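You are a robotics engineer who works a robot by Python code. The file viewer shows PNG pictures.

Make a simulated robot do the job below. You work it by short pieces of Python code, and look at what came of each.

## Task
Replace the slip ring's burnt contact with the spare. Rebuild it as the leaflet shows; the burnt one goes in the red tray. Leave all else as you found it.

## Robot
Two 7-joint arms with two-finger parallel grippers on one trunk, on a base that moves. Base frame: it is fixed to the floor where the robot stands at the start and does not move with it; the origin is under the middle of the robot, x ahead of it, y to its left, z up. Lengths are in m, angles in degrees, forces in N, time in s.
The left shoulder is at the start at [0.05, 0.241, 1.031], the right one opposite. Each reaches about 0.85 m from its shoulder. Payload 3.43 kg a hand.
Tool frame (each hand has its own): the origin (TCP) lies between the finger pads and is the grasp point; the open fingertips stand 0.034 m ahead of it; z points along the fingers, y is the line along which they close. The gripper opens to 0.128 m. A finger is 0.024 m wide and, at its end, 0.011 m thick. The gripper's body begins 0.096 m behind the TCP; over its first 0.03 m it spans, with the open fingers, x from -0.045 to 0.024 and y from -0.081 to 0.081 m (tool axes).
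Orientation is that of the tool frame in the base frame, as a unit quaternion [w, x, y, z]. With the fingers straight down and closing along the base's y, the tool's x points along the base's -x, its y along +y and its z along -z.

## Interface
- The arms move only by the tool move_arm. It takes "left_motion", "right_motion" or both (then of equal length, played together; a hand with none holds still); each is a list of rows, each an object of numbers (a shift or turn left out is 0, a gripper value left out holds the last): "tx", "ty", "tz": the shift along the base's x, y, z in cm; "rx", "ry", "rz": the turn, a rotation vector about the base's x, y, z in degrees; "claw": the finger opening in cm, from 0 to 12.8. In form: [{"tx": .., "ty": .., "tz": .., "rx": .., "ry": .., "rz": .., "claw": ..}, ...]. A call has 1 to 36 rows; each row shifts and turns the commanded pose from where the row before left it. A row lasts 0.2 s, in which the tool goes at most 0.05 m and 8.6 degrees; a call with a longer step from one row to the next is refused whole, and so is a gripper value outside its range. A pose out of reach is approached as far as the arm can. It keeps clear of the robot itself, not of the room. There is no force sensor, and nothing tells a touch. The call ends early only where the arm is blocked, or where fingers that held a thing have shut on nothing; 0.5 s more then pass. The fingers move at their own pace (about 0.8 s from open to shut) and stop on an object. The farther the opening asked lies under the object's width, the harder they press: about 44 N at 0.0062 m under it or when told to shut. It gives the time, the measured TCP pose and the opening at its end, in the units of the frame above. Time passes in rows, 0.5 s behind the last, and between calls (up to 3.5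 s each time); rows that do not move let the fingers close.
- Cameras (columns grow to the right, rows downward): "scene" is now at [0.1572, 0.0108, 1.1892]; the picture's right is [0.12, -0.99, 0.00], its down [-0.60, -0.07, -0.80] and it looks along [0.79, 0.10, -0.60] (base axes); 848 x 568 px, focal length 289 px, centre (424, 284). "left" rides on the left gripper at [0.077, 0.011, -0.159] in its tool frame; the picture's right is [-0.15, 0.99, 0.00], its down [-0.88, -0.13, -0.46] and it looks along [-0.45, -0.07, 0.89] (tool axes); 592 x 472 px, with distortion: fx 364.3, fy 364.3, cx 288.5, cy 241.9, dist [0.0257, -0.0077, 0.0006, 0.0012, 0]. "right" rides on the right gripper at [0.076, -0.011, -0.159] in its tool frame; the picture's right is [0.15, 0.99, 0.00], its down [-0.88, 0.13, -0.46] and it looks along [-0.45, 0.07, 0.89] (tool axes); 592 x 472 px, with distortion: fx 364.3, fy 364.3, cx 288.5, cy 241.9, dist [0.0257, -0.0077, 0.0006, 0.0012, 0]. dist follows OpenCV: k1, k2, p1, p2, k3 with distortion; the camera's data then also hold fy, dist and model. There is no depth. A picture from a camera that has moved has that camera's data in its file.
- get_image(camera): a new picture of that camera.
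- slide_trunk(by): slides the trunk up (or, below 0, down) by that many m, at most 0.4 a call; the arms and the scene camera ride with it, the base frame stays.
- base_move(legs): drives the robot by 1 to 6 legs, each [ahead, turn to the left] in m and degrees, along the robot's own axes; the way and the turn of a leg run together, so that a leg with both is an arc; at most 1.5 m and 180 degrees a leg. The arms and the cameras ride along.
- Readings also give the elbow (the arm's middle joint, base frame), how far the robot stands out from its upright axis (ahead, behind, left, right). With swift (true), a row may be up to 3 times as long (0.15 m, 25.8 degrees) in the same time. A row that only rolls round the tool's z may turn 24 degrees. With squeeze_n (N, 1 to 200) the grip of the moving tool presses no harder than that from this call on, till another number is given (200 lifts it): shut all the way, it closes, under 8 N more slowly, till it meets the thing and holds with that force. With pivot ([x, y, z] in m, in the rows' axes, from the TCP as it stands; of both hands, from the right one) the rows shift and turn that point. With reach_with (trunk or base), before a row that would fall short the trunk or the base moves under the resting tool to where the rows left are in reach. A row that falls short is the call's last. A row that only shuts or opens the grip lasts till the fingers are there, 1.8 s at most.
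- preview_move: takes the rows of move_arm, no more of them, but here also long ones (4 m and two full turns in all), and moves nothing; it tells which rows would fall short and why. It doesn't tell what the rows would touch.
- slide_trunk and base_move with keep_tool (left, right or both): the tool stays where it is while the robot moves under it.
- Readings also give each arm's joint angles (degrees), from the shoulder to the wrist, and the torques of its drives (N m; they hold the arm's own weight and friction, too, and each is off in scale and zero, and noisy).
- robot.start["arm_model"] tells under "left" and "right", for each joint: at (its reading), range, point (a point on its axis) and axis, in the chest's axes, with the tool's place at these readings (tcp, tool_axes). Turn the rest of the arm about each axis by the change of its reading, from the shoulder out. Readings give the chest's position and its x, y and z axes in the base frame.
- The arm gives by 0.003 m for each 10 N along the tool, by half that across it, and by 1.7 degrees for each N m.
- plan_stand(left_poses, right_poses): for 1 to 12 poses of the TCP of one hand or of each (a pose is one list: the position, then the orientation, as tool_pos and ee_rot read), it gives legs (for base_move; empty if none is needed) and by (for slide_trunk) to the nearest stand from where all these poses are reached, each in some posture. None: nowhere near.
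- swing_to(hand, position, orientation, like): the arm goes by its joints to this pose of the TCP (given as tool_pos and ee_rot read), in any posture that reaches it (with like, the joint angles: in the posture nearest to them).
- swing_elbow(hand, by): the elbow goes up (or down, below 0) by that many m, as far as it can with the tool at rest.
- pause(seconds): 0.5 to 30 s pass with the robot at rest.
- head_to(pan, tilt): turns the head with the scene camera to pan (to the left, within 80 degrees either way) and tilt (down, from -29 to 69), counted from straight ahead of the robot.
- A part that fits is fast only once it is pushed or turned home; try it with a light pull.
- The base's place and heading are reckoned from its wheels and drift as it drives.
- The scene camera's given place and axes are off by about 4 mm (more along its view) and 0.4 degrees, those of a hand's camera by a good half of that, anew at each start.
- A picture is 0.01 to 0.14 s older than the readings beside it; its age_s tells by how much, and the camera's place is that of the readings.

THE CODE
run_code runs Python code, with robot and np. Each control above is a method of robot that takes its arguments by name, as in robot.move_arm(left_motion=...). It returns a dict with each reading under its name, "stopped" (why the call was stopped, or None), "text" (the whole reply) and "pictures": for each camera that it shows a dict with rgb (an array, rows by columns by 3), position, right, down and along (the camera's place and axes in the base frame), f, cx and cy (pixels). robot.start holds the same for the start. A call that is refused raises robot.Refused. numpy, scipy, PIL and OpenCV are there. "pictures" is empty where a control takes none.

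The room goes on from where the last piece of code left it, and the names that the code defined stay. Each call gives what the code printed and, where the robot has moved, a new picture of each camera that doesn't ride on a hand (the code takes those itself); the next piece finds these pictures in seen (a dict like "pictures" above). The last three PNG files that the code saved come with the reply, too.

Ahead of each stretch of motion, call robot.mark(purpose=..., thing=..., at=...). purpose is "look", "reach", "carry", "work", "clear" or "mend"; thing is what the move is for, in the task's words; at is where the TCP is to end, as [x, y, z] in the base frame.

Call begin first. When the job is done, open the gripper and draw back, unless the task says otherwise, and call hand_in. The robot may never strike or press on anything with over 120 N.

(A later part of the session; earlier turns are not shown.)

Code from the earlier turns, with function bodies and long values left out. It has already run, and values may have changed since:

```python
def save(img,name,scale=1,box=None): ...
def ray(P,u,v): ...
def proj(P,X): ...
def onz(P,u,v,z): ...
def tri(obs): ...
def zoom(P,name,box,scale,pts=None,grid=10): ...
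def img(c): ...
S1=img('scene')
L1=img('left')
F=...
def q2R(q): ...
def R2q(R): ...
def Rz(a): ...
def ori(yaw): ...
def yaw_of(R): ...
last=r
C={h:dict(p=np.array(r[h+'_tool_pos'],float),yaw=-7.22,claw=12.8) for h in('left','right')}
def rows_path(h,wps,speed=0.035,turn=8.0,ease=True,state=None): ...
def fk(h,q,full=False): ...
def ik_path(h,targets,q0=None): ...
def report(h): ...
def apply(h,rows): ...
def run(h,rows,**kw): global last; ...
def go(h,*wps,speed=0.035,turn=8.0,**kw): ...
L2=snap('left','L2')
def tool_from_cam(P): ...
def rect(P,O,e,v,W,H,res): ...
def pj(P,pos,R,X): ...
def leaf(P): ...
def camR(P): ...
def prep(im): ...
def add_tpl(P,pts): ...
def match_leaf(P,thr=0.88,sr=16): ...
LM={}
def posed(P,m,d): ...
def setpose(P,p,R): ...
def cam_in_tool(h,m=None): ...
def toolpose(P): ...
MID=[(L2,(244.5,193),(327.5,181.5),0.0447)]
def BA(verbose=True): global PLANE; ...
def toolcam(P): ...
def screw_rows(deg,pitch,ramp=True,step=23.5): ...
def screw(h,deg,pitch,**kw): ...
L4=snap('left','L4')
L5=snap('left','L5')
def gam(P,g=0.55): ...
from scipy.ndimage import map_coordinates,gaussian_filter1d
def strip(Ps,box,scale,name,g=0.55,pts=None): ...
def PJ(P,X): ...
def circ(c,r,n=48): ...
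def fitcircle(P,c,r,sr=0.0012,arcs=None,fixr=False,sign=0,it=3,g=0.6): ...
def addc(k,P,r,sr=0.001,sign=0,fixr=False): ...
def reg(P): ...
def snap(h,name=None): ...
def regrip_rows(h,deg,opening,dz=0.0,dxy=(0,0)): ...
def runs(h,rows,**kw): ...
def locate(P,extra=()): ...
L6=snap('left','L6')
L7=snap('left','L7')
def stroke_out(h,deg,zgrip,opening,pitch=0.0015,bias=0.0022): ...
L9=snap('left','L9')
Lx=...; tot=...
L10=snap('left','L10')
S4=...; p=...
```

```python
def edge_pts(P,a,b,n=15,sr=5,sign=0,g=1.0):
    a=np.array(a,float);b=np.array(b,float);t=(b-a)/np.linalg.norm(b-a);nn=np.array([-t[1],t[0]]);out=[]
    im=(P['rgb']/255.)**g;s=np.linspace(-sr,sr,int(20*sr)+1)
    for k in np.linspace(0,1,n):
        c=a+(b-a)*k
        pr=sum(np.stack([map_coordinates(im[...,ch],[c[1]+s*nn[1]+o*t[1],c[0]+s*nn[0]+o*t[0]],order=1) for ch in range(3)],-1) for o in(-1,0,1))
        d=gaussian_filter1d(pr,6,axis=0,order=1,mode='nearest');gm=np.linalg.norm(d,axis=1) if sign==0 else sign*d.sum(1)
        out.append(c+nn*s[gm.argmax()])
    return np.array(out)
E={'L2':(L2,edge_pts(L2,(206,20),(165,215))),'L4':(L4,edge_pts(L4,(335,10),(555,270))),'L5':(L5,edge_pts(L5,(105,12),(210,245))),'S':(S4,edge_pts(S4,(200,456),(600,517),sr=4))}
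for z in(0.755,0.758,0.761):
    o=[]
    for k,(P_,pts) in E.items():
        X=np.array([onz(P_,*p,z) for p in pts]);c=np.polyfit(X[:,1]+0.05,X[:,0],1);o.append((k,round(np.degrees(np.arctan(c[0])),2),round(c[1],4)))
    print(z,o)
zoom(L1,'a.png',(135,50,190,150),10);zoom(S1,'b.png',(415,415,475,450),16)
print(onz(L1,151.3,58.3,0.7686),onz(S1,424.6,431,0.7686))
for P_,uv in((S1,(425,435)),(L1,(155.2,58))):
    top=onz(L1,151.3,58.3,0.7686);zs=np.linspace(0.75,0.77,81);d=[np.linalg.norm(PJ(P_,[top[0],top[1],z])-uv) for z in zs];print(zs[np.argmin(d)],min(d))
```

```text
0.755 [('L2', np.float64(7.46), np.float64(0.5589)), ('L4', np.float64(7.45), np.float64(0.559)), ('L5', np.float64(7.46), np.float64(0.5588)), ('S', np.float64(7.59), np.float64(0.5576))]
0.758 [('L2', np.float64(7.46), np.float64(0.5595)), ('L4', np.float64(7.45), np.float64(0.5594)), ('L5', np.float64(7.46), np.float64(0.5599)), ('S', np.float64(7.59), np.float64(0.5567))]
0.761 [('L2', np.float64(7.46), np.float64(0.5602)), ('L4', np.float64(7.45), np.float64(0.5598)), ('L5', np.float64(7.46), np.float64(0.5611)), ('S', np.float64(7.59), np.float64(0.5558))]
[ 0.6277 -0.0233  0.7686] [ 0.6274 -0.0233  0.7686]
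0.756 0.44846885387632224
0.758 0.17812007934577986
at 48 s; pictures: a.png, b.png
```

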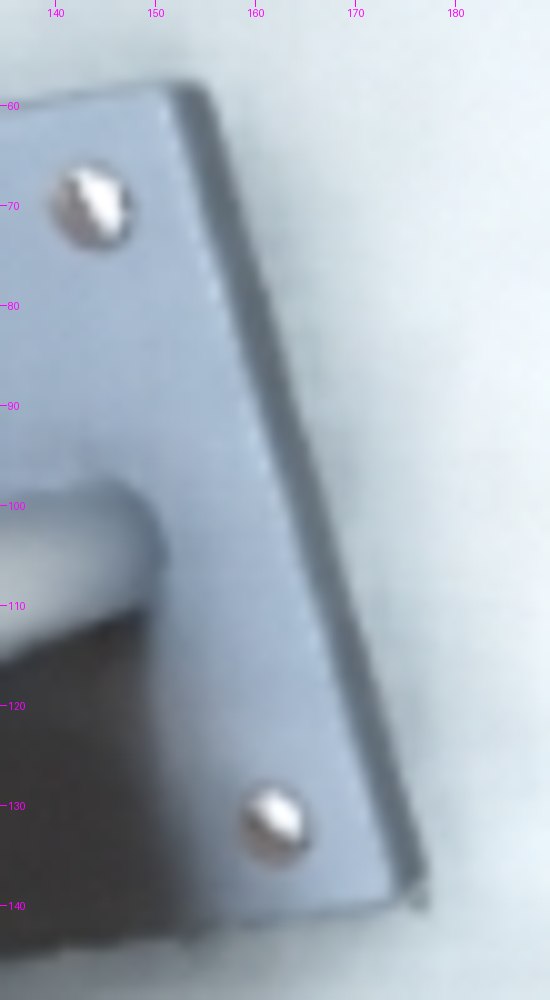

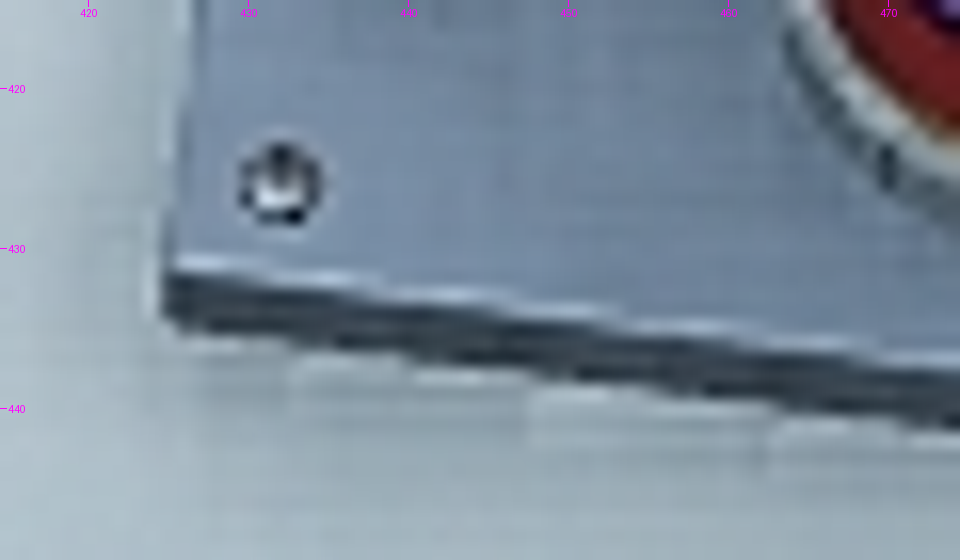

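```python
ZT=0.757;YU=-7.42
eu=np.array([np.cos(np.radians(YU)),np.sin(np.radians(YU)),0]);ew=np.array([-eu[1],eu[0],0]);ez=np.array([0,0,1.])
def smooth(h,pts,yaw=None,claw=None,vmax=0.04,acc=0.014,v0=0.01,v1=0.004,rad=0.04,turn=8.3,yspan=(0,0.85),cspan=(0,0.7),nmin=1):
    P=[C[h]['p'].copy()]+[np.array(p,float) for p in pts];D=[P[0]]
    for i in range(1,len(P)-1):
        a,b=P[i-1]-P[i],P[i+1]-P[i];la,lb=np.linalg.norm(a),np.linalg.norm(b)
        r_=rad[i-1] if isinstance(rad,(list,tuple)) else rad
        A=P[i]+a/la*min(r_,la*0.5);B=P[i]+b/lb*min(r_,lb*0.5)
        D+=[(1-t)**2*A+2*t*(1-t)*P[i]+t*t*B for t in np.linspace(0,1,12)]
    D=np.array(D+[P[-1]]);s=np.r_[0,np.cumsum(np.linalg.norm(np.diff(D,axis=0),axis=1))];L=s[-1]
    dy=0 if yaw is None else yaw-C[h]['yaw']
    ss=np.linspace(0,L,600);v=np.minimum(vmax,np.minimum(np.sqrt(v0**2+2*acc*ss),np.sqrt(v1**2+0.7*acc*(L-ss))))
    v=np.minimum(v,v1+0.6*(L-ss))
    if dy:
        vy=turn/abs(dy)*L*(yspan[1]-yspan[0]);m=(ss/L>=yspan[0]-.003)&(ss/L<=yspan[1]+.003);v[m]=np.minimum(v[m],vy)
    t=np.r_[0,np.cumsum(np.diff(ss)/((v[1:]+v[:-1])/2))];n=max(nmin,int(np.ceil(t[-1])))
    sk=np.interp(np.linspace(0,t[-1],n+1),t,ss);X=np.stack([np.interp(sk,s,D[:,i]) for i in range(3)],1)
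    Y=dy*np.clip((sk/L-yspan[0])/(yspan[1]-yspan[0]),0,1);rows=[];done=False
    for i in range(n):
        d=(X[i+1]-X[i])*100;w=dict(tx=d[0],ty=d[1],tz=d[2],rz=Y[i+1]-Y[i])
        if claw is not None and not done and sk[i]/L>=cspan[0]: w['claw']=claw;done=True
        rows.append({k:float(x) for k,x in w.items()})
    return rows
def mv(h,pts,squeeze_n=None,swift=False,**kw):
    rows=smooth(h,pts,**kw);ex={}
    if squeeze_n:ex['squeeze_n']=squeeze_n
    if swift:ex['swift']=True
    print(len(rows),'rows')
    while rows:
        r=run(h,rows[:36],**ex);rows=rows[36:]
        if r['stopped']:break
    return r
def at(p,z): return np.array([p[0],p[1],z])
PK1=LM['studL']+0.115*ew-0.01*eu
robot.mark(purpose='carry',thing='left thumb nut',at=list(at(PK1,0.7955)))
mv('left',[at(PK1,0.957),at(PK1,0.7945)],rad=0.055)
L12=snap('left','L12');locate(L12);save(L12['rgb'],'l.png',2)
```

```text
11 rows
left t 50.2 stopped None | cmd [0.6654 0.0698 0.7945] 254.0 | err mm [-0.5 -0.2  2.2] deg [-0.18 -0.14 -0.1 ] | w 0.0232 
   q [130.2, 24.0, -136.9, 117.1, -63.7, 52.6, 149.7] tau [6.97, -0.9, 1.04, -2.75, -0.08, -0.01, -0.02]
L12 2 marks; tool [0.665  0.0703 0.7963] minus cmd mm [-0.4  0.5  1.8] tilt [ 0.02 -0.21 -0.18]
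at 50 s; pictures: scene, l.png
```

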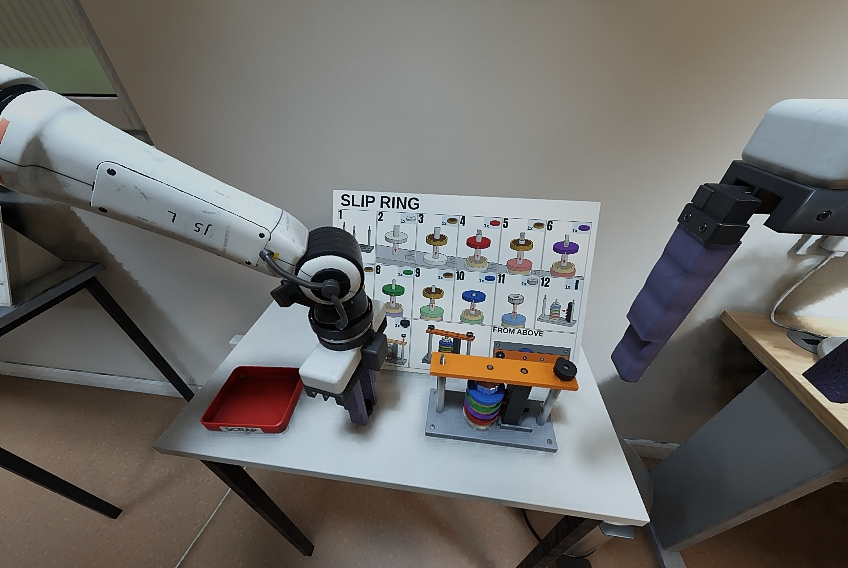

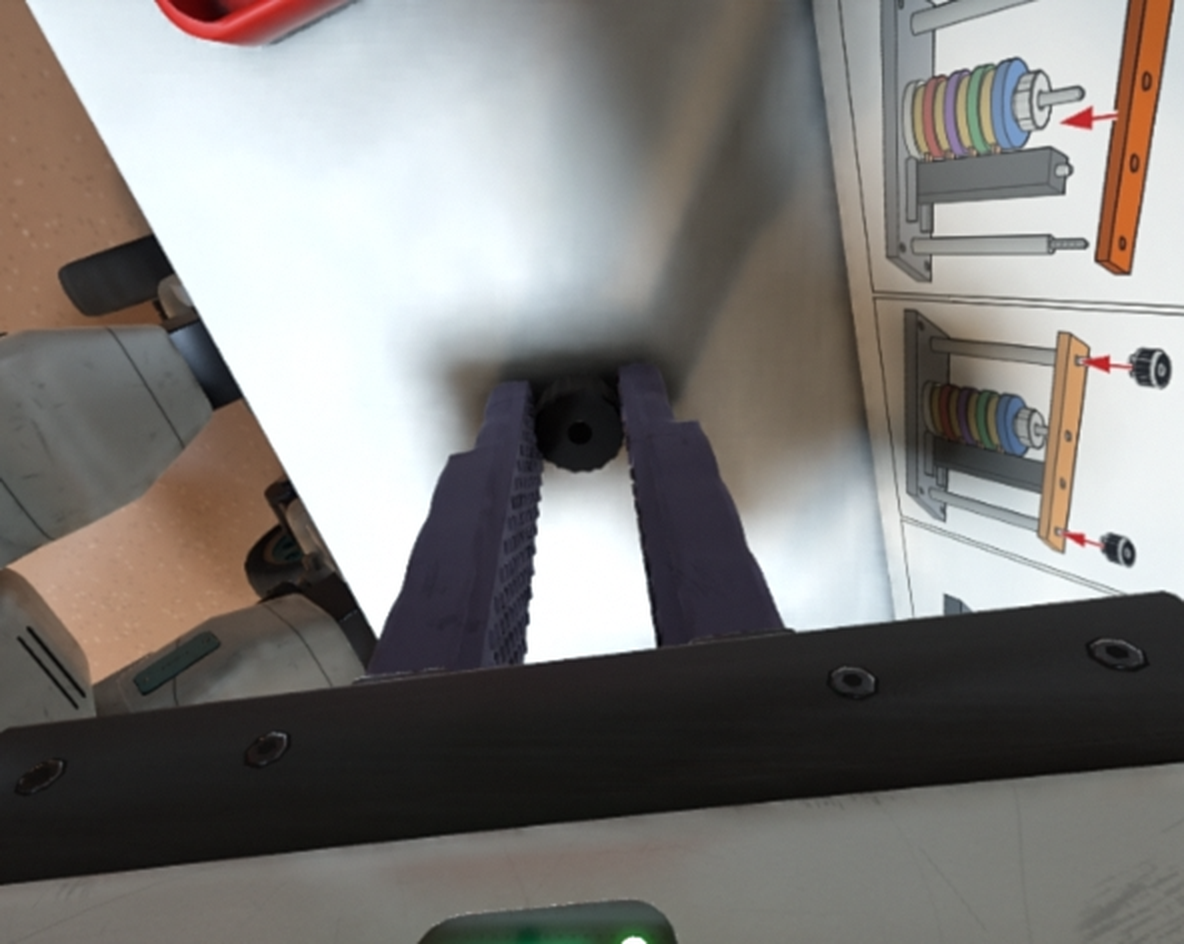

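```python
def run2(lrows,rrows,**kw):
    global last
    n=max(len(lrows),len(rrows));lrows=lrows+[{'tz':0.0}]*(n-len(lrows));rrows=rrows+[{'tz':0.0}]*(n-len(rrows))
    last=robot.move_arm(left_motion=lrows,right_motion=rrows,**kw)
    apply('left',lrows);apply('right',rrows);report('left');report('right')
    if last['stopped'] or 'short' in last['text']: print(last['text'])
ZT=0.758
WL=np.array([0.675,0.11,0.96])
robot.mark(purpose='clear',thing='left thumb nut',at=list(WL))
runs('left',[dict(claw=4.0),dict(tz=1.0),dict(tz=2.0),dict(tz=2.5)])
robot.mark(purpose='reach',thing='right thumb nut',at=list(at(LM['studR'],0.921)))
lr=smooth('left',[WL],yaw=-70,claw=4.6,turn=23,yspan=(0,1),v1=0.01)
rr=smooth('right',[at(LM['studR'],0.955)],yaw=-270,claw=4.5,turn=19.5,yspan=(0,1),v1=0.01)
print(len(lr),len(rr))
pv=robot.preview_move(left_motion=lr);print(pv['text']);pv=robot.preview_move(right_motion=rr);print(pv['text'])
run2(lr,rr,swift=True)
R2=snap('right','R2');locate(R2);save(R2['rgb'],'r.png',2)
L13=snap('left','L13');locate(L13);save(L13['rgb'],'l.png',2)
```

```text
left t 51.7 stopped None | cmd [0.6654 0.0698 0.8495] 254.0 | err mm [-3.1  1.3  0. ] deg [-0.09 -0.07 -0.1 ] | w 0.0405 
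   q [136.0, 27.0, -132.7, 116.5, -57.4, 60.4, 146.2] tau [9.13, -1.36, 2.84, -4.09, 0.09, 0.2, -0.02]
15 14
every row is in reach
every row is in reach
left t 55.1 stopped None | cmd [0.675 0.11  0.96 ] -70.0 | err mm [-1.5  0.3 -1.6] deg [-0.19  0.13 -0.05] | w 0.0464 
   q [109.5, 43.6, -82.3, 109.9, -68.7, 104.4, -172.8] tau [10.36, -1.35, 4.48, -2.55, -0.03, 0.25, 0.07]
right t 55.1 stopped None | cmd [ 0.6413 -0.1925  0.955 ] -270.0 | err mm [ 1.7 -0.2  1.1] deg [ 0.   -0.   -0.16] | w 0.045 
   q [145.3, 26.5, -128.0, 105.9, -44.3, 74.9, 138.9] tau [9.79, -1.32, 3.65, -2.82, 0.03, 0.26, -0.09]
R2 8 marks; tool [ 0.6446 -0.1947  0.9565] minus cmd mm [ 3.3 -2.2  1.5] tilt [-0.12 -0.15 -0.3 ]
L13 6 marks; tool [0.6739 0.1108 0.9584] minus cmd mm [-1.1  0.8 -1.6] tilt [-0.08  0.15 -0.06]
at 55 s; pictures: scene, r.png, l.png
```

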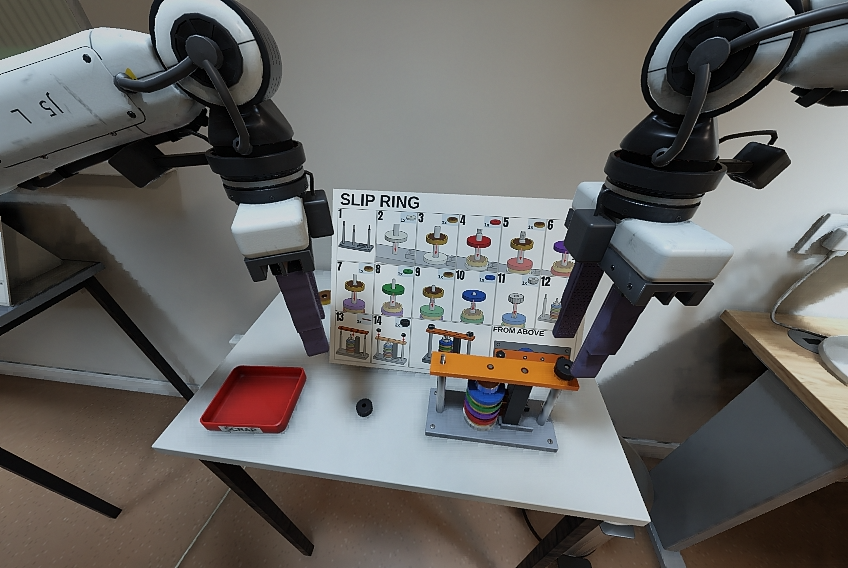

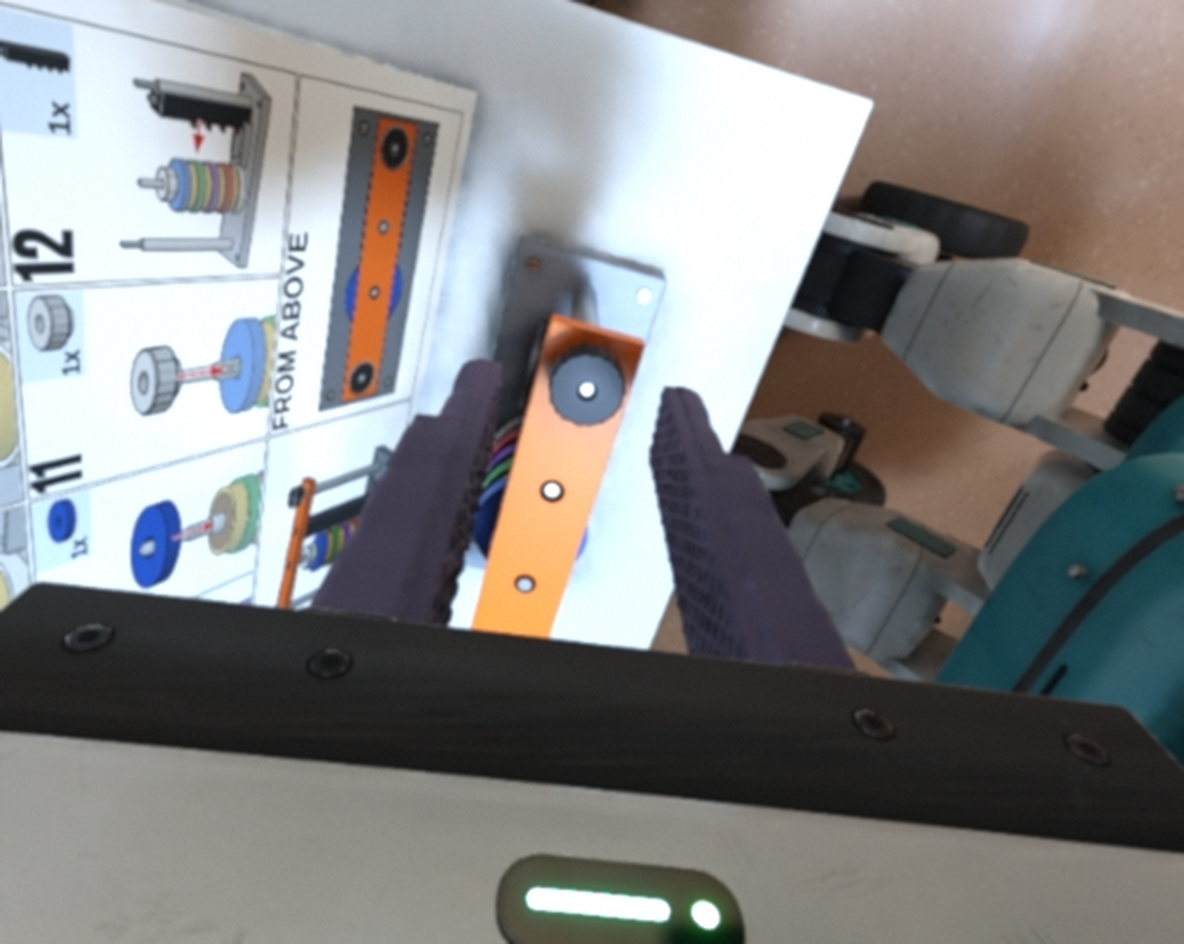

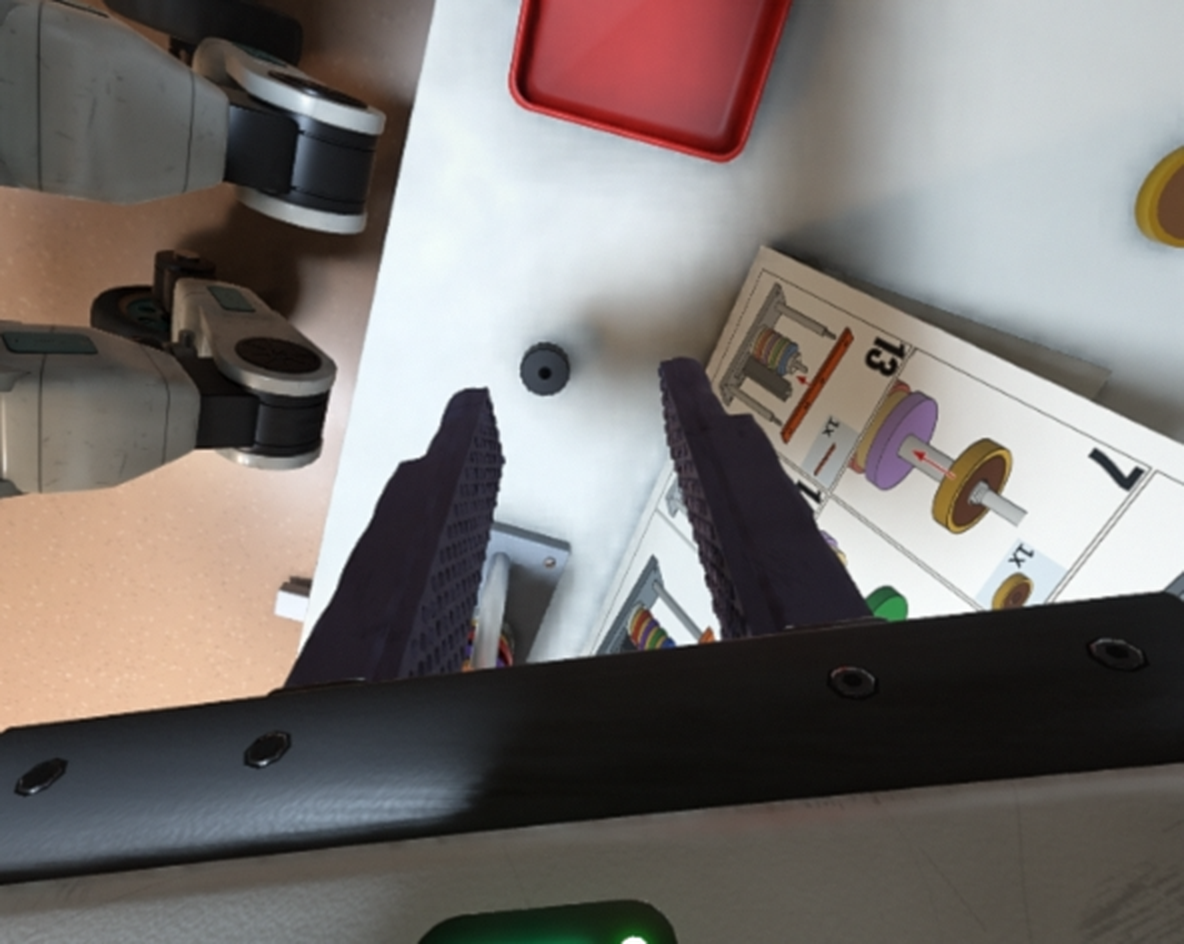

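```python
zoom(gam(R2,0.8),'a.png',(220,110,360,305),6,pts=PJ(R2,[LM[k] for k in('studR','pin','shaft','scrFR','scrBR','barFR')]))
def addpx(k,P,u,v,r,z=None,sr=0.001,sign=0):
    z=LM[k][2] if z is None else z
    c,rr,e=fitcircle(P,onz(P,u,v,z),r,sr,sign=sign);uu,vv=PJ(P,c)
    print(k,P['name'],c,'px',round(uu,1),round(vv,1),'r',round(rr*1000,2),'e',round(e,2))
    F[k]=[o for o in F.get(k,[]) if o[0] is not P]+[(P,uu,vv)]
addpx('studR',R2,293.5,194.5,0.0022,sign=-1);addpx('pin',R2,276,245,0.0027,sign=-1);addpx('shaft',R2,262,291.5,0.0027,sign=-1)
addpx('scrFR',R2,321.5,147.5,0.003);addpx('scrBR',R2,266.5,131.5,0.003)
```

```text
studR R2 [ 0.6411 -0.1924  0.8979] px 293.0 194.4 r 2.41 e 0.06
pin R2 [ 0.6472 -0.1469  0.8831] px 275.6 244.9 r 2.97 e 0.04
shaft R2 [ 0.6526 -0.1051  0.8843] px 262.0 291.8 r 2.58 e 0.05
scrFR R2 [ 0.6132 -0.1964  0.7689] px 321.7 147.8 r 3.6 e 0.04
scrBR R2 [ 0.6673 -0.2047  0.7688] px 266.1 130.7 r 3.03 e 0.07
at 55 s; pictures: a.png
```

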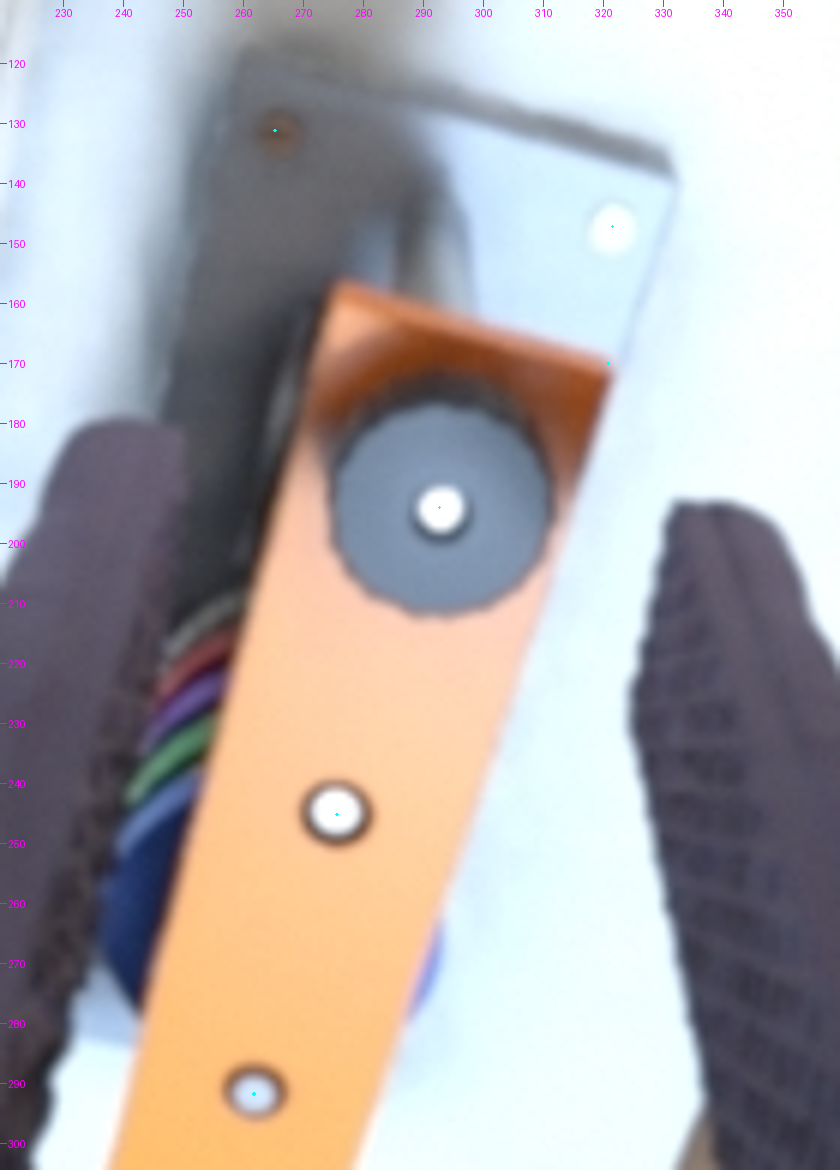

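```python
MID.append((R2,(250.2,181.3),(331.7,193),0.045))
S5=snap('scene','S5');match_leaf(S5)
import time;t0=time.time();BA();print(time.time()-t0)
p,R=toolpose(R2);print(p,R2['tool'],R2['cmd'],'stud in tool',R.T@(LM['studR']-p))
print(onz(toolcam(R2),250.2,181.3,0.034),onz(toolcam(R2),331.7,193,0.034))
```

```text
scene [-2.2 -1.3  3.7] [-0.22  0.08 -0.02] sd [0.8 1.3 1.1]
left [-0.6 -0.4  2.9] [-0.12  0.12  0.2 ] sd [0.3 0.7 1.3]
right [ 0.2  0.5 -2.8] [-0.17 -0.21  0.18] sd [0.5 0.8 1.4]
[('S1', 31, 0.17), ('L1', 29, 0.13), ('R1', 17, 0.2), ('L2', 18, 0.13), ('S2', 16, 0.05), ('L3', 13, 0.12), ('S3', 16, 0.06), ('L4', 13, 0.13), ('L5', 15, 0.1), ('L6', 13, 0.12), ('L7', 13, 0.11), ('L8', 13, 0.11), ('L9', 13, 0.12), ('Lk1650', 11, 0.06), ('L10', 11, 0.12), ('L11', 13, 0.08), ('L12', 3, 0.12), ('R2', 20, 0.12), ('L13', 9, 0.06), ('S5', 21, 0.07)]
scrFL [ 0.6347 -0.0345  0.7692] [0.2 0.3 1.5]
scrFR [ 0.613  -0.1969  0.7692] [0.4 0.4 1.5]
scrBL [ 0.6884 -0.0414  0.7692] [0.3 0.3 1.5]
scrBR [ 0.6673 -0.2048  0.7692] [0.4 0.5 1.5]
studL [ 0.6605 -0.0457  0.8981] [0.2 0.2 1.4]
studR [ 0.641  -0.1928  0.8981] [0.3 0.4 1.4]
pin [ 0.6471 -0.1469  0.8829] [0.3 0.3 1.5]
barFL [ 0.6465 -0.029   0.8826] [0.2 0.3 1.5]
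barFR [ 0.6241 -0.2064  0.8825] [0.5 0.4 1.5]
barBL [ 0.6784 -0.0329  0.8827] [0.3 0.3 1.5]
shaft [ 0.6527 -0.1053  0.8844] [0.3 0.3 1.5]
4.260387182235718
[ 0.6438 -0.1943  0.9566] (array([ 0.643 , -0.1927,  0.9561]), array([ 0.   , -0.706,  0.708,  0.   ])) (array([ 0.6413, -0.1925,  0.955 ]), -270.0) stud in tool [-0.0015  0.0029  0.0585]
[ 0.0115 -0.0234  0.034 ] [0.0112 0.0229 0.034 ]
at 55 s; pictures: none, as the robot has not moved
```

```python
C['right']['p']+=np.array([0.0015,-0.0008,0.001])
mv('right',[at(LM['studR'],0.921)],yaw=-274,claw=3.6,vmax=0.015)
R3=snap('right','R3');addc('studR',R3,0.0023,sign=-1,sr=0.0015);addc('scrFR',R3,0.0034);p,R=locate(R3)
off=R.T@(LM['studR']-p);print('stud in tool',off)
zoom(gam(R3,0.8),'a.png',(220,130,360,270),6)
```

```text
4 rows
right t 56.2 stopped None | cmd [ 0.641  -0.1928  0.921 ] -274.0 | err mm [ 2.6 -1.9 -0.6] deg [-0.16  0.17 -0.05] | w 0.0359 
   q [143.2, 25.7, -130.7, 109.2, -46.8, 69.2, 144.4] tau [9.9, -0.16, 3.54, -2.41, 0.03, 0.14, -0.16]
studR R3 off mm [-0.66  0.6 ] r 2.45 e 0.04
scrFR R3 off mm [-0.4   0.82] r 3.51 e 0.07
R3 14 marks; tool [ 0.6425 -0.1938  0.9206] minus cmd mm [ 1.5 -1.  -0.4] tilt [-0.23  0.01 -0.04]
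stud in tool [-0.001   0.0015  0.0225]
at 56 s; pictures: scene, a.png
```

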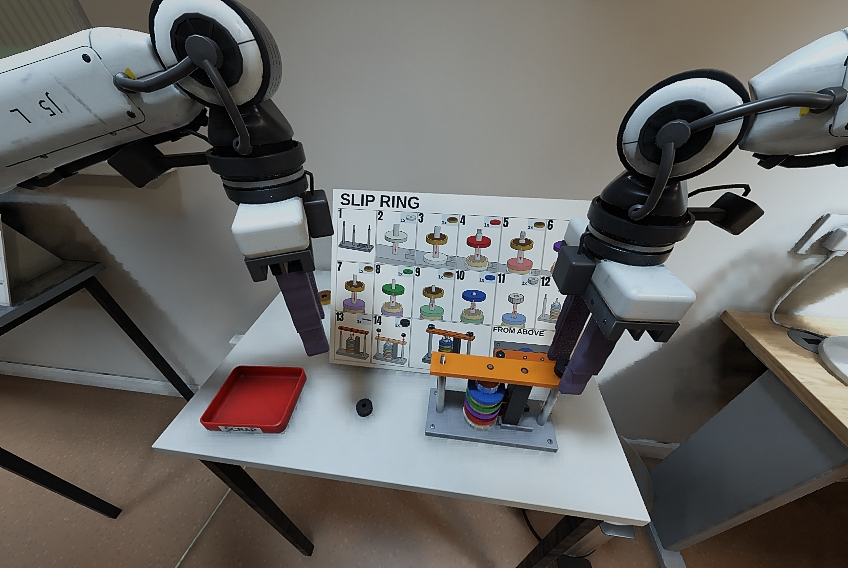

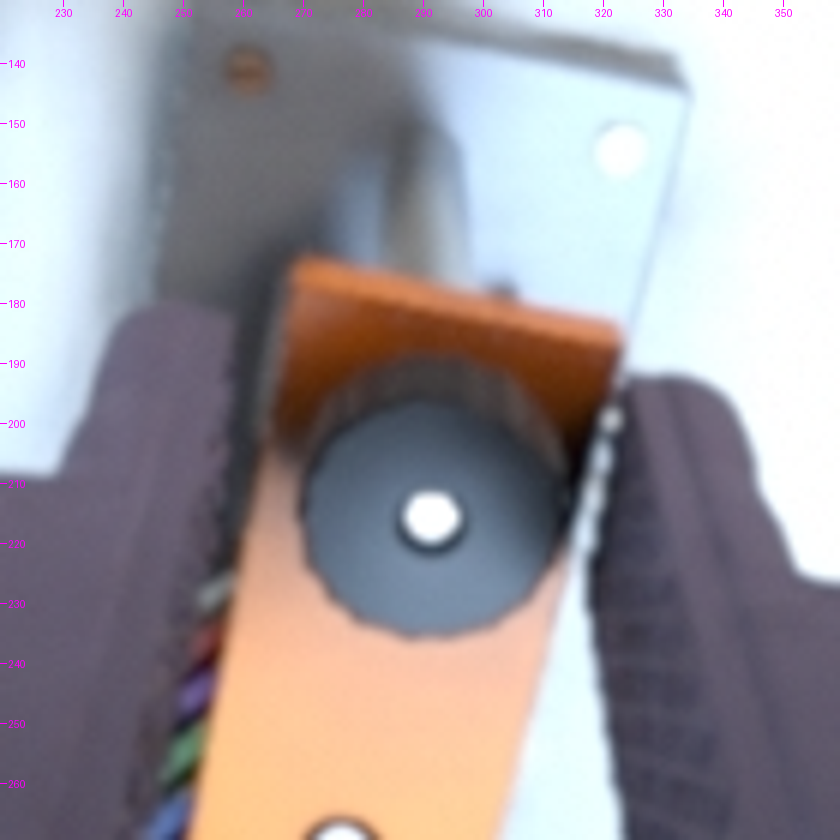

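```python
C['right']['p']+=np.array([0.0010,-0.0007,0])
runs('right',[dict(tx=-0.10,ty=0.07,tz=0.05),dict(claw=0)],squeeze_n=35)
robot.mark(purpose='work',thing='right thumb nut',at=list(at(LM['studR'],0.929)))
Rs=[]
for i,d in enumerate((164,164)):
    runs('right',screw_rows(d,0.002))
    P_=snap('right','R4%d'%i);addc('studR',P_,0.0023,sign=-1,sr=0.0015);p,R=locate(P_);print(R.T@(LM['studR']-p));Rs.append(P_)
save(np.hstack([P_['rgb'] for P_ in Rs]),'a.png',1.5)
```

```text
right t 57.5 stopped None | cmd [ 0.641  -0.1928  0.9215] -274.0 | err mm [ 0.9  0.5 -0.4] deg [-0.16  0.17 -0.05] | w 0.0235 
   q [143.4, 25.7, -130.5, 109.4, -46.6, 69.3, 144.6] tau [9.87, -0.63, 3.73, -2.76, 0.01, 0.12, -0.14]
right t 59.5 stopped None | cmd [ 0.641  -0.1928  0.9224] -110.0 | err mm [-0.7 -0.7 -1.1] deg [-0.12 -0.23 -0.11] | w 0.0235 
   q [122.1, 35.6, -104.2, 109.9, -64.3, 86.6, -6.9] tau [10.14, -1.38, 5.23, -1.92, -0.34, -0.83, -0.13]
studR R40 off mm [-2.22 -1.01] r 2.14 e 0.04
R40 11 marks; tool [ 0.6411 -0.1926  0.9222] minus cmd mm [ 0.1  0.2 -0.3] tilt [-0.09 -0.24 -0.11]
[-0.0003 -0.0001  0.024 ]
right t 61.4 stopped None | cmd [ 0.641  -0.1928  0.9233] 54.0 | err mm [-0.4 -0.1 -1.4] deg [ 0.05 -0.1   0.1 ] | w 0.0235 
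   q [107.7, 36.8, -86.9, 109.6, -71.9, 97.7, -166.8] tau [11.9, -0.73, 5.08, -0.56, 0.06, 0.1, -0.09]
studR R41 off mm [-1.47  0.3 ] r 2.12 e 0.07
R41 7 marks; tool [ 0.6408 -0.1928  0.9225] minus cmd mm [-0.2  0.  -0.8] tilt [ 0.09 -0.11  0.11]
[-0.     -0.0002  0.0244]
at 61 s; pictures: scene, a.png
```

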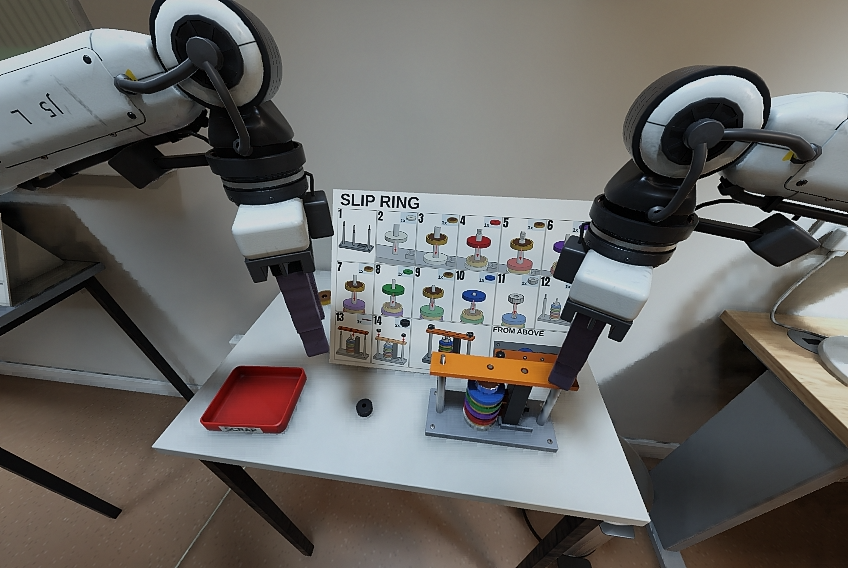

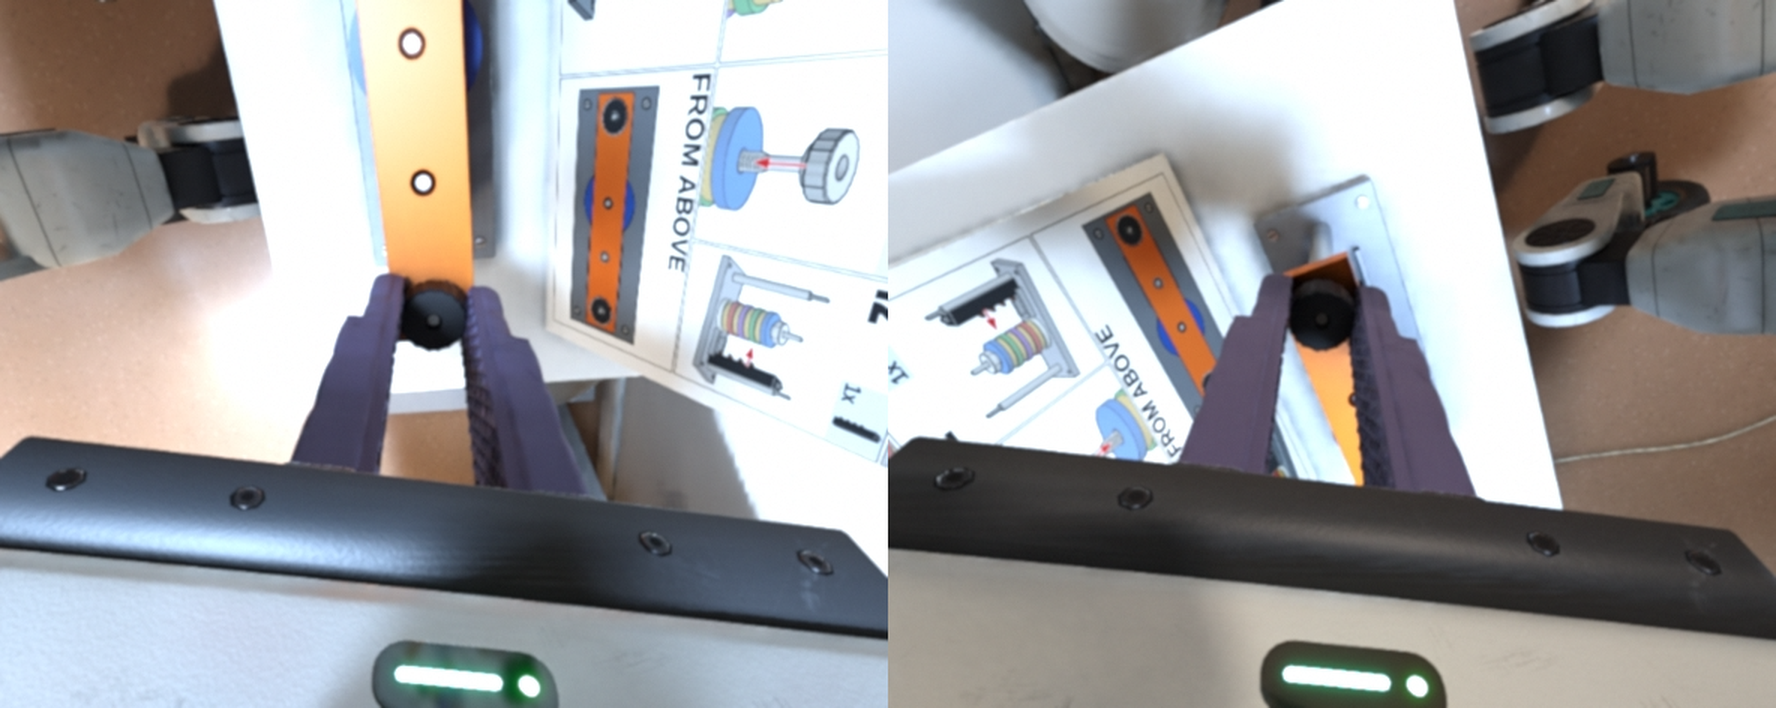

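```python
addc('shaft',Rs[0],0.0029,sign=-1);addc('pin',Rs[0],0.0029,sign=-1);addc('scrFR',Rs[1],0.0034)
def stroke_out(h,deg,zgrip,opening,pitch=0.0015,bias=0.0022,fwd=None):
    dz=zgrip-C[h]['p'][2];fwd=fwd or deg
    rows=([dict(tz=dz*100)]+regrip_rows(h,-deg,opening) if abs(dz)>0.0015 else regrip_rows(h,-deg,opening,dz=dz))+screw_rows(fwd,pitch+bias*360/fwd)
    if len(rows)>36: rows=[w for w in rows if w]
    return runs(h,rows)
tot=328
for i in range(4):
    stroke_out('right',328,0.9215+tot/360*0.0015,3.4,bias=0.003 if i==3 else 0.0007);tot+=328
    if last['stopped']:break
    Rx=snap('right','Rk%d'%tot);p,R=locate(Rx)
strip([Rs[1],Rx],(250,165,330,245),9,'a.png')
```

```text
shaft R40 off mm [-0.11  0.01] r 2.92 e 0.03
pin R40 off mm [-0.06 -0.09] r 2.96 e 0.03
scrFR R41 off mm [-0.24  0.14] r 3.34 e 0.06
right t 69.5 stopped None | cmd [ 0.641  -0.1928  0.9249] 54.0 | err mm [-0.4  1.1 -0.6] deg [-0.05  0.1   0.  ] | w 0.0239 
   q [107.4, 36.5, -86.4, 109.5, -72.0, 98.3, -166.6] tau [11.73, -0.82, 5.65, -0.08, 0.0, -0.21, -0.08]
Rk656 6 marks; tool [ 0.6406 -0.1929  0.9237] minus cmd mm [-0.4 -0.1 -1.2] tilt [-0.26  0.    0.11]
right t 77.4 stopped None | cmd [ 0.641  -0.1928  0.9263] 54.0 | err mm [-0.2  1.2 -0.8] deg [0.26 0.   0.  ] | w 0.0234 
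   q [107.0, 36.6, -85.4, 109.4, -72.1, 98.8, -166.4] tau [10.91, -0.3, 5.41, 0.49, 0.31, 0.49, -0.08]
Rk984 7 marks; tool [ 0.6407 -0.1927  0.9258] minus cmd mm [-0.3  0.2 -0.5] tilt [ 0.13 -0.17  0.02]
right t 85.6 stopped None | cmd [ 0.641  -0.1928  0.9277] 54.0 | err mm [ 0.7  0.2 -1.2] deg [ 0.15 -0.05  0.26] | w 0.0234 
   q [106.9, 36.4, -84.9, 109.3, -72.1, 99.4, -166.4] tau [11.67, -0.22, 6.21, 0.01, 0.27, 0.45, -0.13]
Rk1312 7 marks; tool [ 0.6407 -0.1929  0.9269] minus cmd mm [-0.3 -0.1 -0.7] tilt [ 0.05 -0.17  0.13]
right t 93.8 stopped None | cmd [ 0.641  -0.1928  0.9313] 54.0 | err mm [-1.3  0.5  0.8] deg [0.2 0.1 0. ] | w 0.0233 
   q [106.3, 36.2, -83.5, 108.8, -72.1, 100.6, -166.3] tau [10.77, -0.16, 5.67, -0.44, -0.04, 0.16, -0.14]
Rk1640 7 marks; tool [ 0.6403 -0.1926  0.9318] minus cmd mm [-0.7  0.2  0.5] tilt [ 0.01 -0.05  0.12]
at 94 s; pictures: scene, a.png
```

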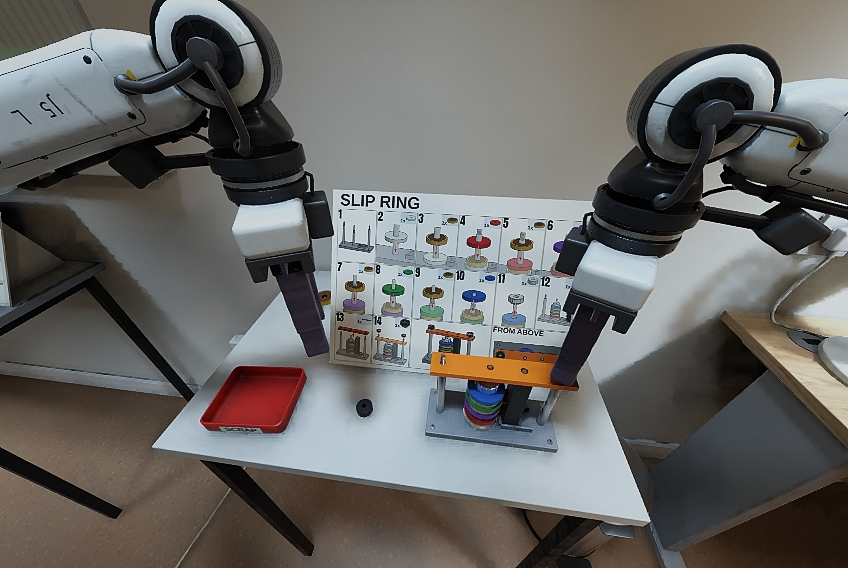

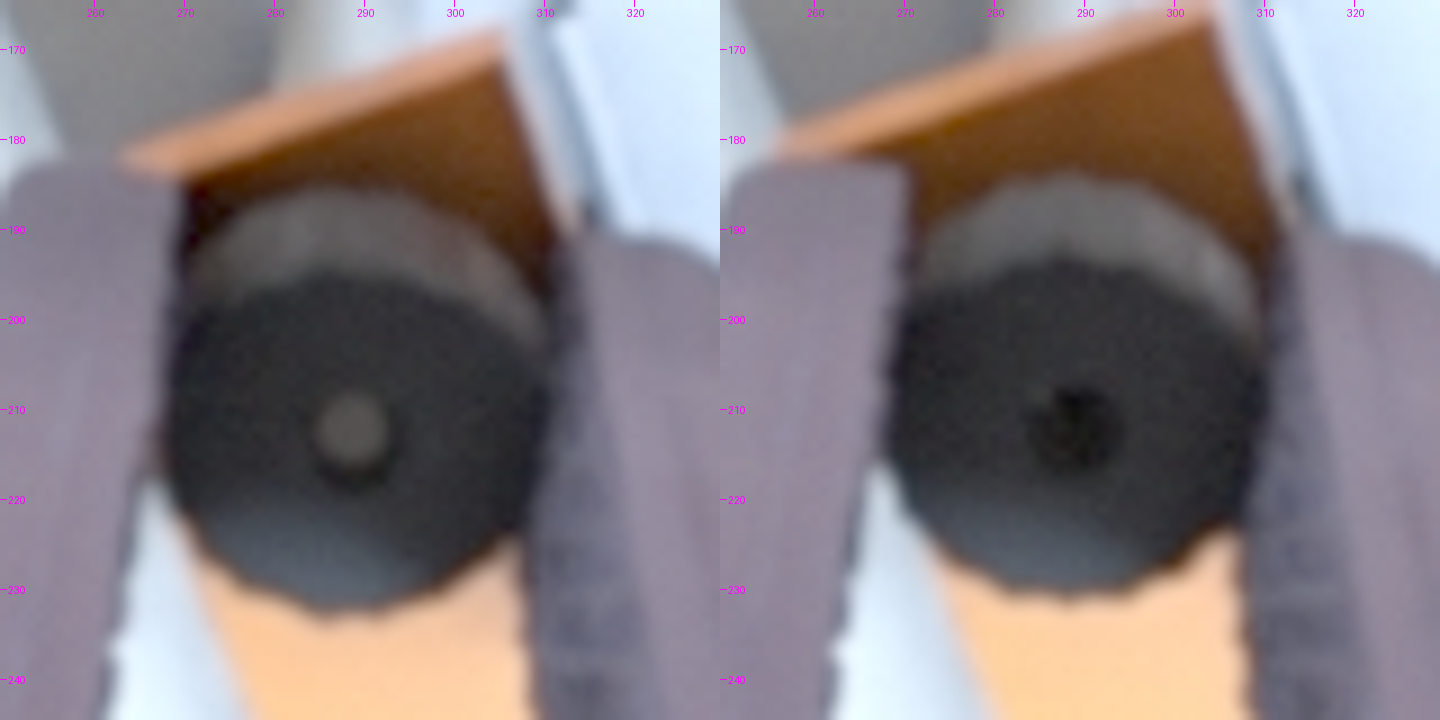

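```python
PK2=LM['studR']-0.066*ew-0.05*eu
robot.mark(purpose='carry',thing='right thumb nut',at=list(at(PK2,0.797)))
mv('right',[at(LM['studR'],0.968),at(PK2,0.968),at(PK2,0.7955)],rad=[0.018,0.04],v0=0.003,acc=0.006)
R5=snap('right','R5');locate(R5);save(R5['rgb'],'r.png',2)
```

```text
17 rows
right t 97.4 stopped None | cmd [ 0.5829 -0.2518  0.7955] 54.0 | err mm [-1.2 -0.1  1.3] deg [0. 0. 0.] | w 0.0233 
   q [92.5, 54.0, -92.4, 129.2, -89.1, 88.7, -165.9] tau [8.03, -0.02, 4.19, 1.02, -0.11, -0.19, -0.08]
R5 0 marks; tool [ 0.5819 -0.2518  0.7972] minus cmd mm [-1.   0.   1.7] tilt [-0.1  -0.06 -0.16]
at 97 s; pictures: scene, r.png
```

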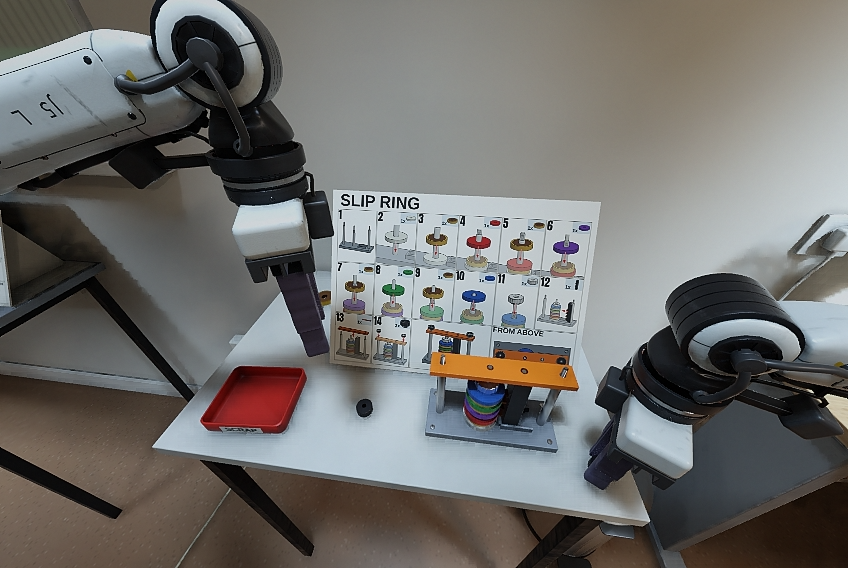

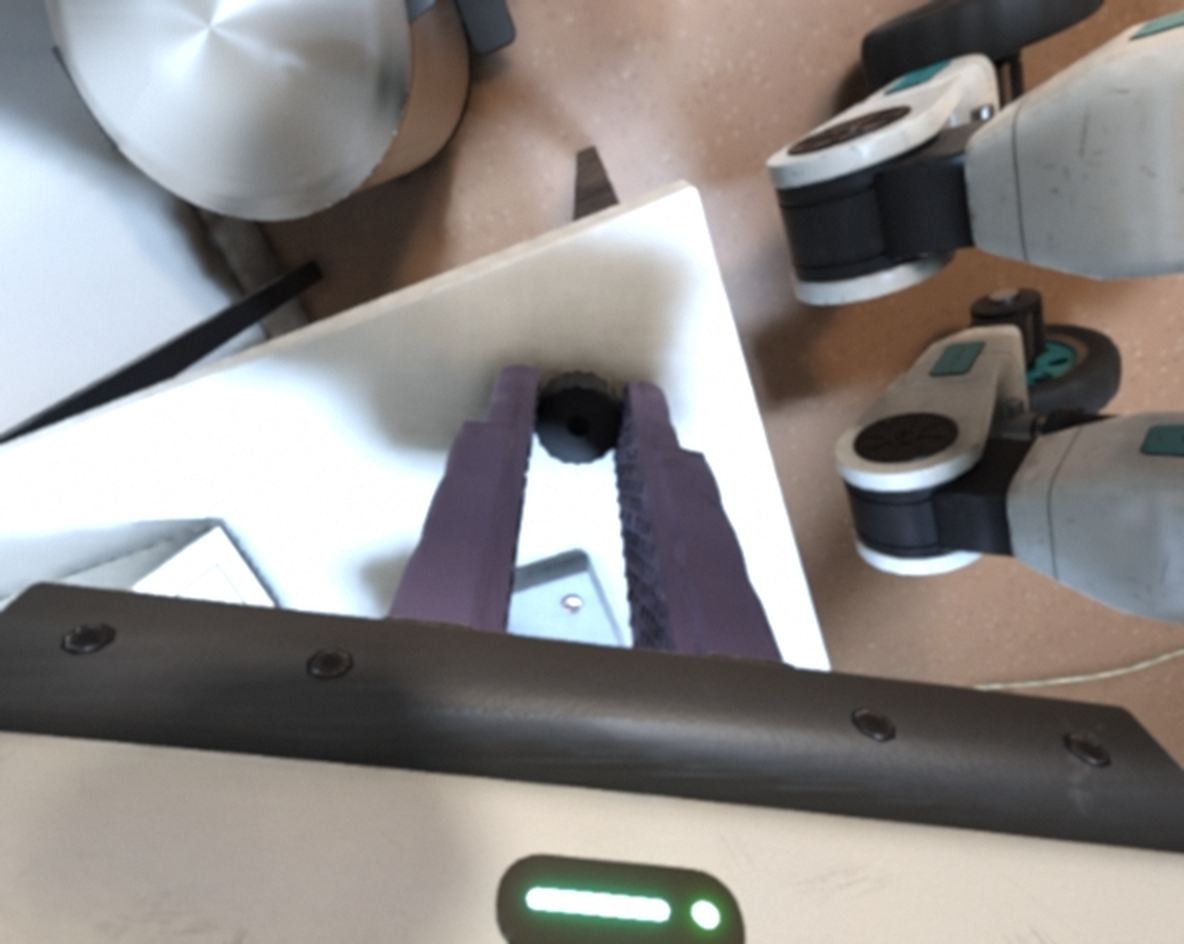

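```python
def zfit(P,xy,uv,zr=(0.75,0.91)):
    zs=np.arange(*zr,0.0001);d=np.linalg.norm(PJ(P,np.stack([0*zs+xy[0],0*zs+xy[1],zs],1))-uv,axis=1);return round(zs[d.argmin()],4),round(d.min(),2)
print('bar bottom',zfit(L1,LM['barFL'],(101.5,94.3)),zfit(S1,LM['barFL'],(429.5,374.3)))
BM=(LM['studL']+LM['studR'])/2
YU=np.degrees(np.arctan2(-(LM['studL']-LM['studR'])[0],(LM['studL']-LM['studR'])[1]));print(YU)
eu=np.array([np.cos(np.radians(YU)),np.sin(np.radians(YU)),0]);ew=np.array([-eu[1],eu[0],0])
robot.mark(purpose='clear',thing='right thumb nut',at=list(at(PK2,0.90)))
runs('right',[dict(claw=4.0),dict(tz=1.0),dict(tz=2.5),dict(tz=3.5)])
robot.mark(purpose='reach',thing='top bar',at=list(at(BM,0.9105)))
mv('right',[at(PK2,0.965),at(BM,0.965),at(BM,0.935)],yaw=YU-90,claw=4.8,rad=[0.045,0.015],swift=True,turn=20,vmax=0.035,v0=0.03,yspan=(0.1,0.9))
R6=snap('right','R6');locate(R6);save(R6['rgb'],'r.png',2)
```

```text
bar bottom (np.float64(0.8752), np.float64(0.49)) (np.float64(0.8762), np.float64(0.34))
-7.557943317726279
right t 99.3 stopped None | cmd [ 0.5829 -0.2518  0.8655] 54.0 | err mm [-0.5  1.   1.3] deg [ 0.05 -0.1   0.  ] | w 0.0405 
   q [99.6, 53.3, -85.3, 127.5, -77.9, 96.2, -166.1] tau [8.75, -1.79, 4.47, -0.05, -0.04, 0.05, -0.11]
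12 rows
right t 101.9 stopped None | cmd [ 0.6508 -0.1193  0.935 ] -97.6 | err mm [-1.   0.6  0.7] deg [0.1  0.24 0.26] | w 0.0484 
   q [122.0, 22.2, -101.6, 101.3, -60.6, 85.9, -14.9] tau [11.19, 1.24, 5.48, -1.48, 0.01, -0.02, -0.09]
R6 11 marks; tool [ 0.6515 -0.1173  0.9354] minus cmd mm [0.8 2.  0.4] tilt [0.26 0.14 0.35]
at 102 s; pictures: scene, r.png
```

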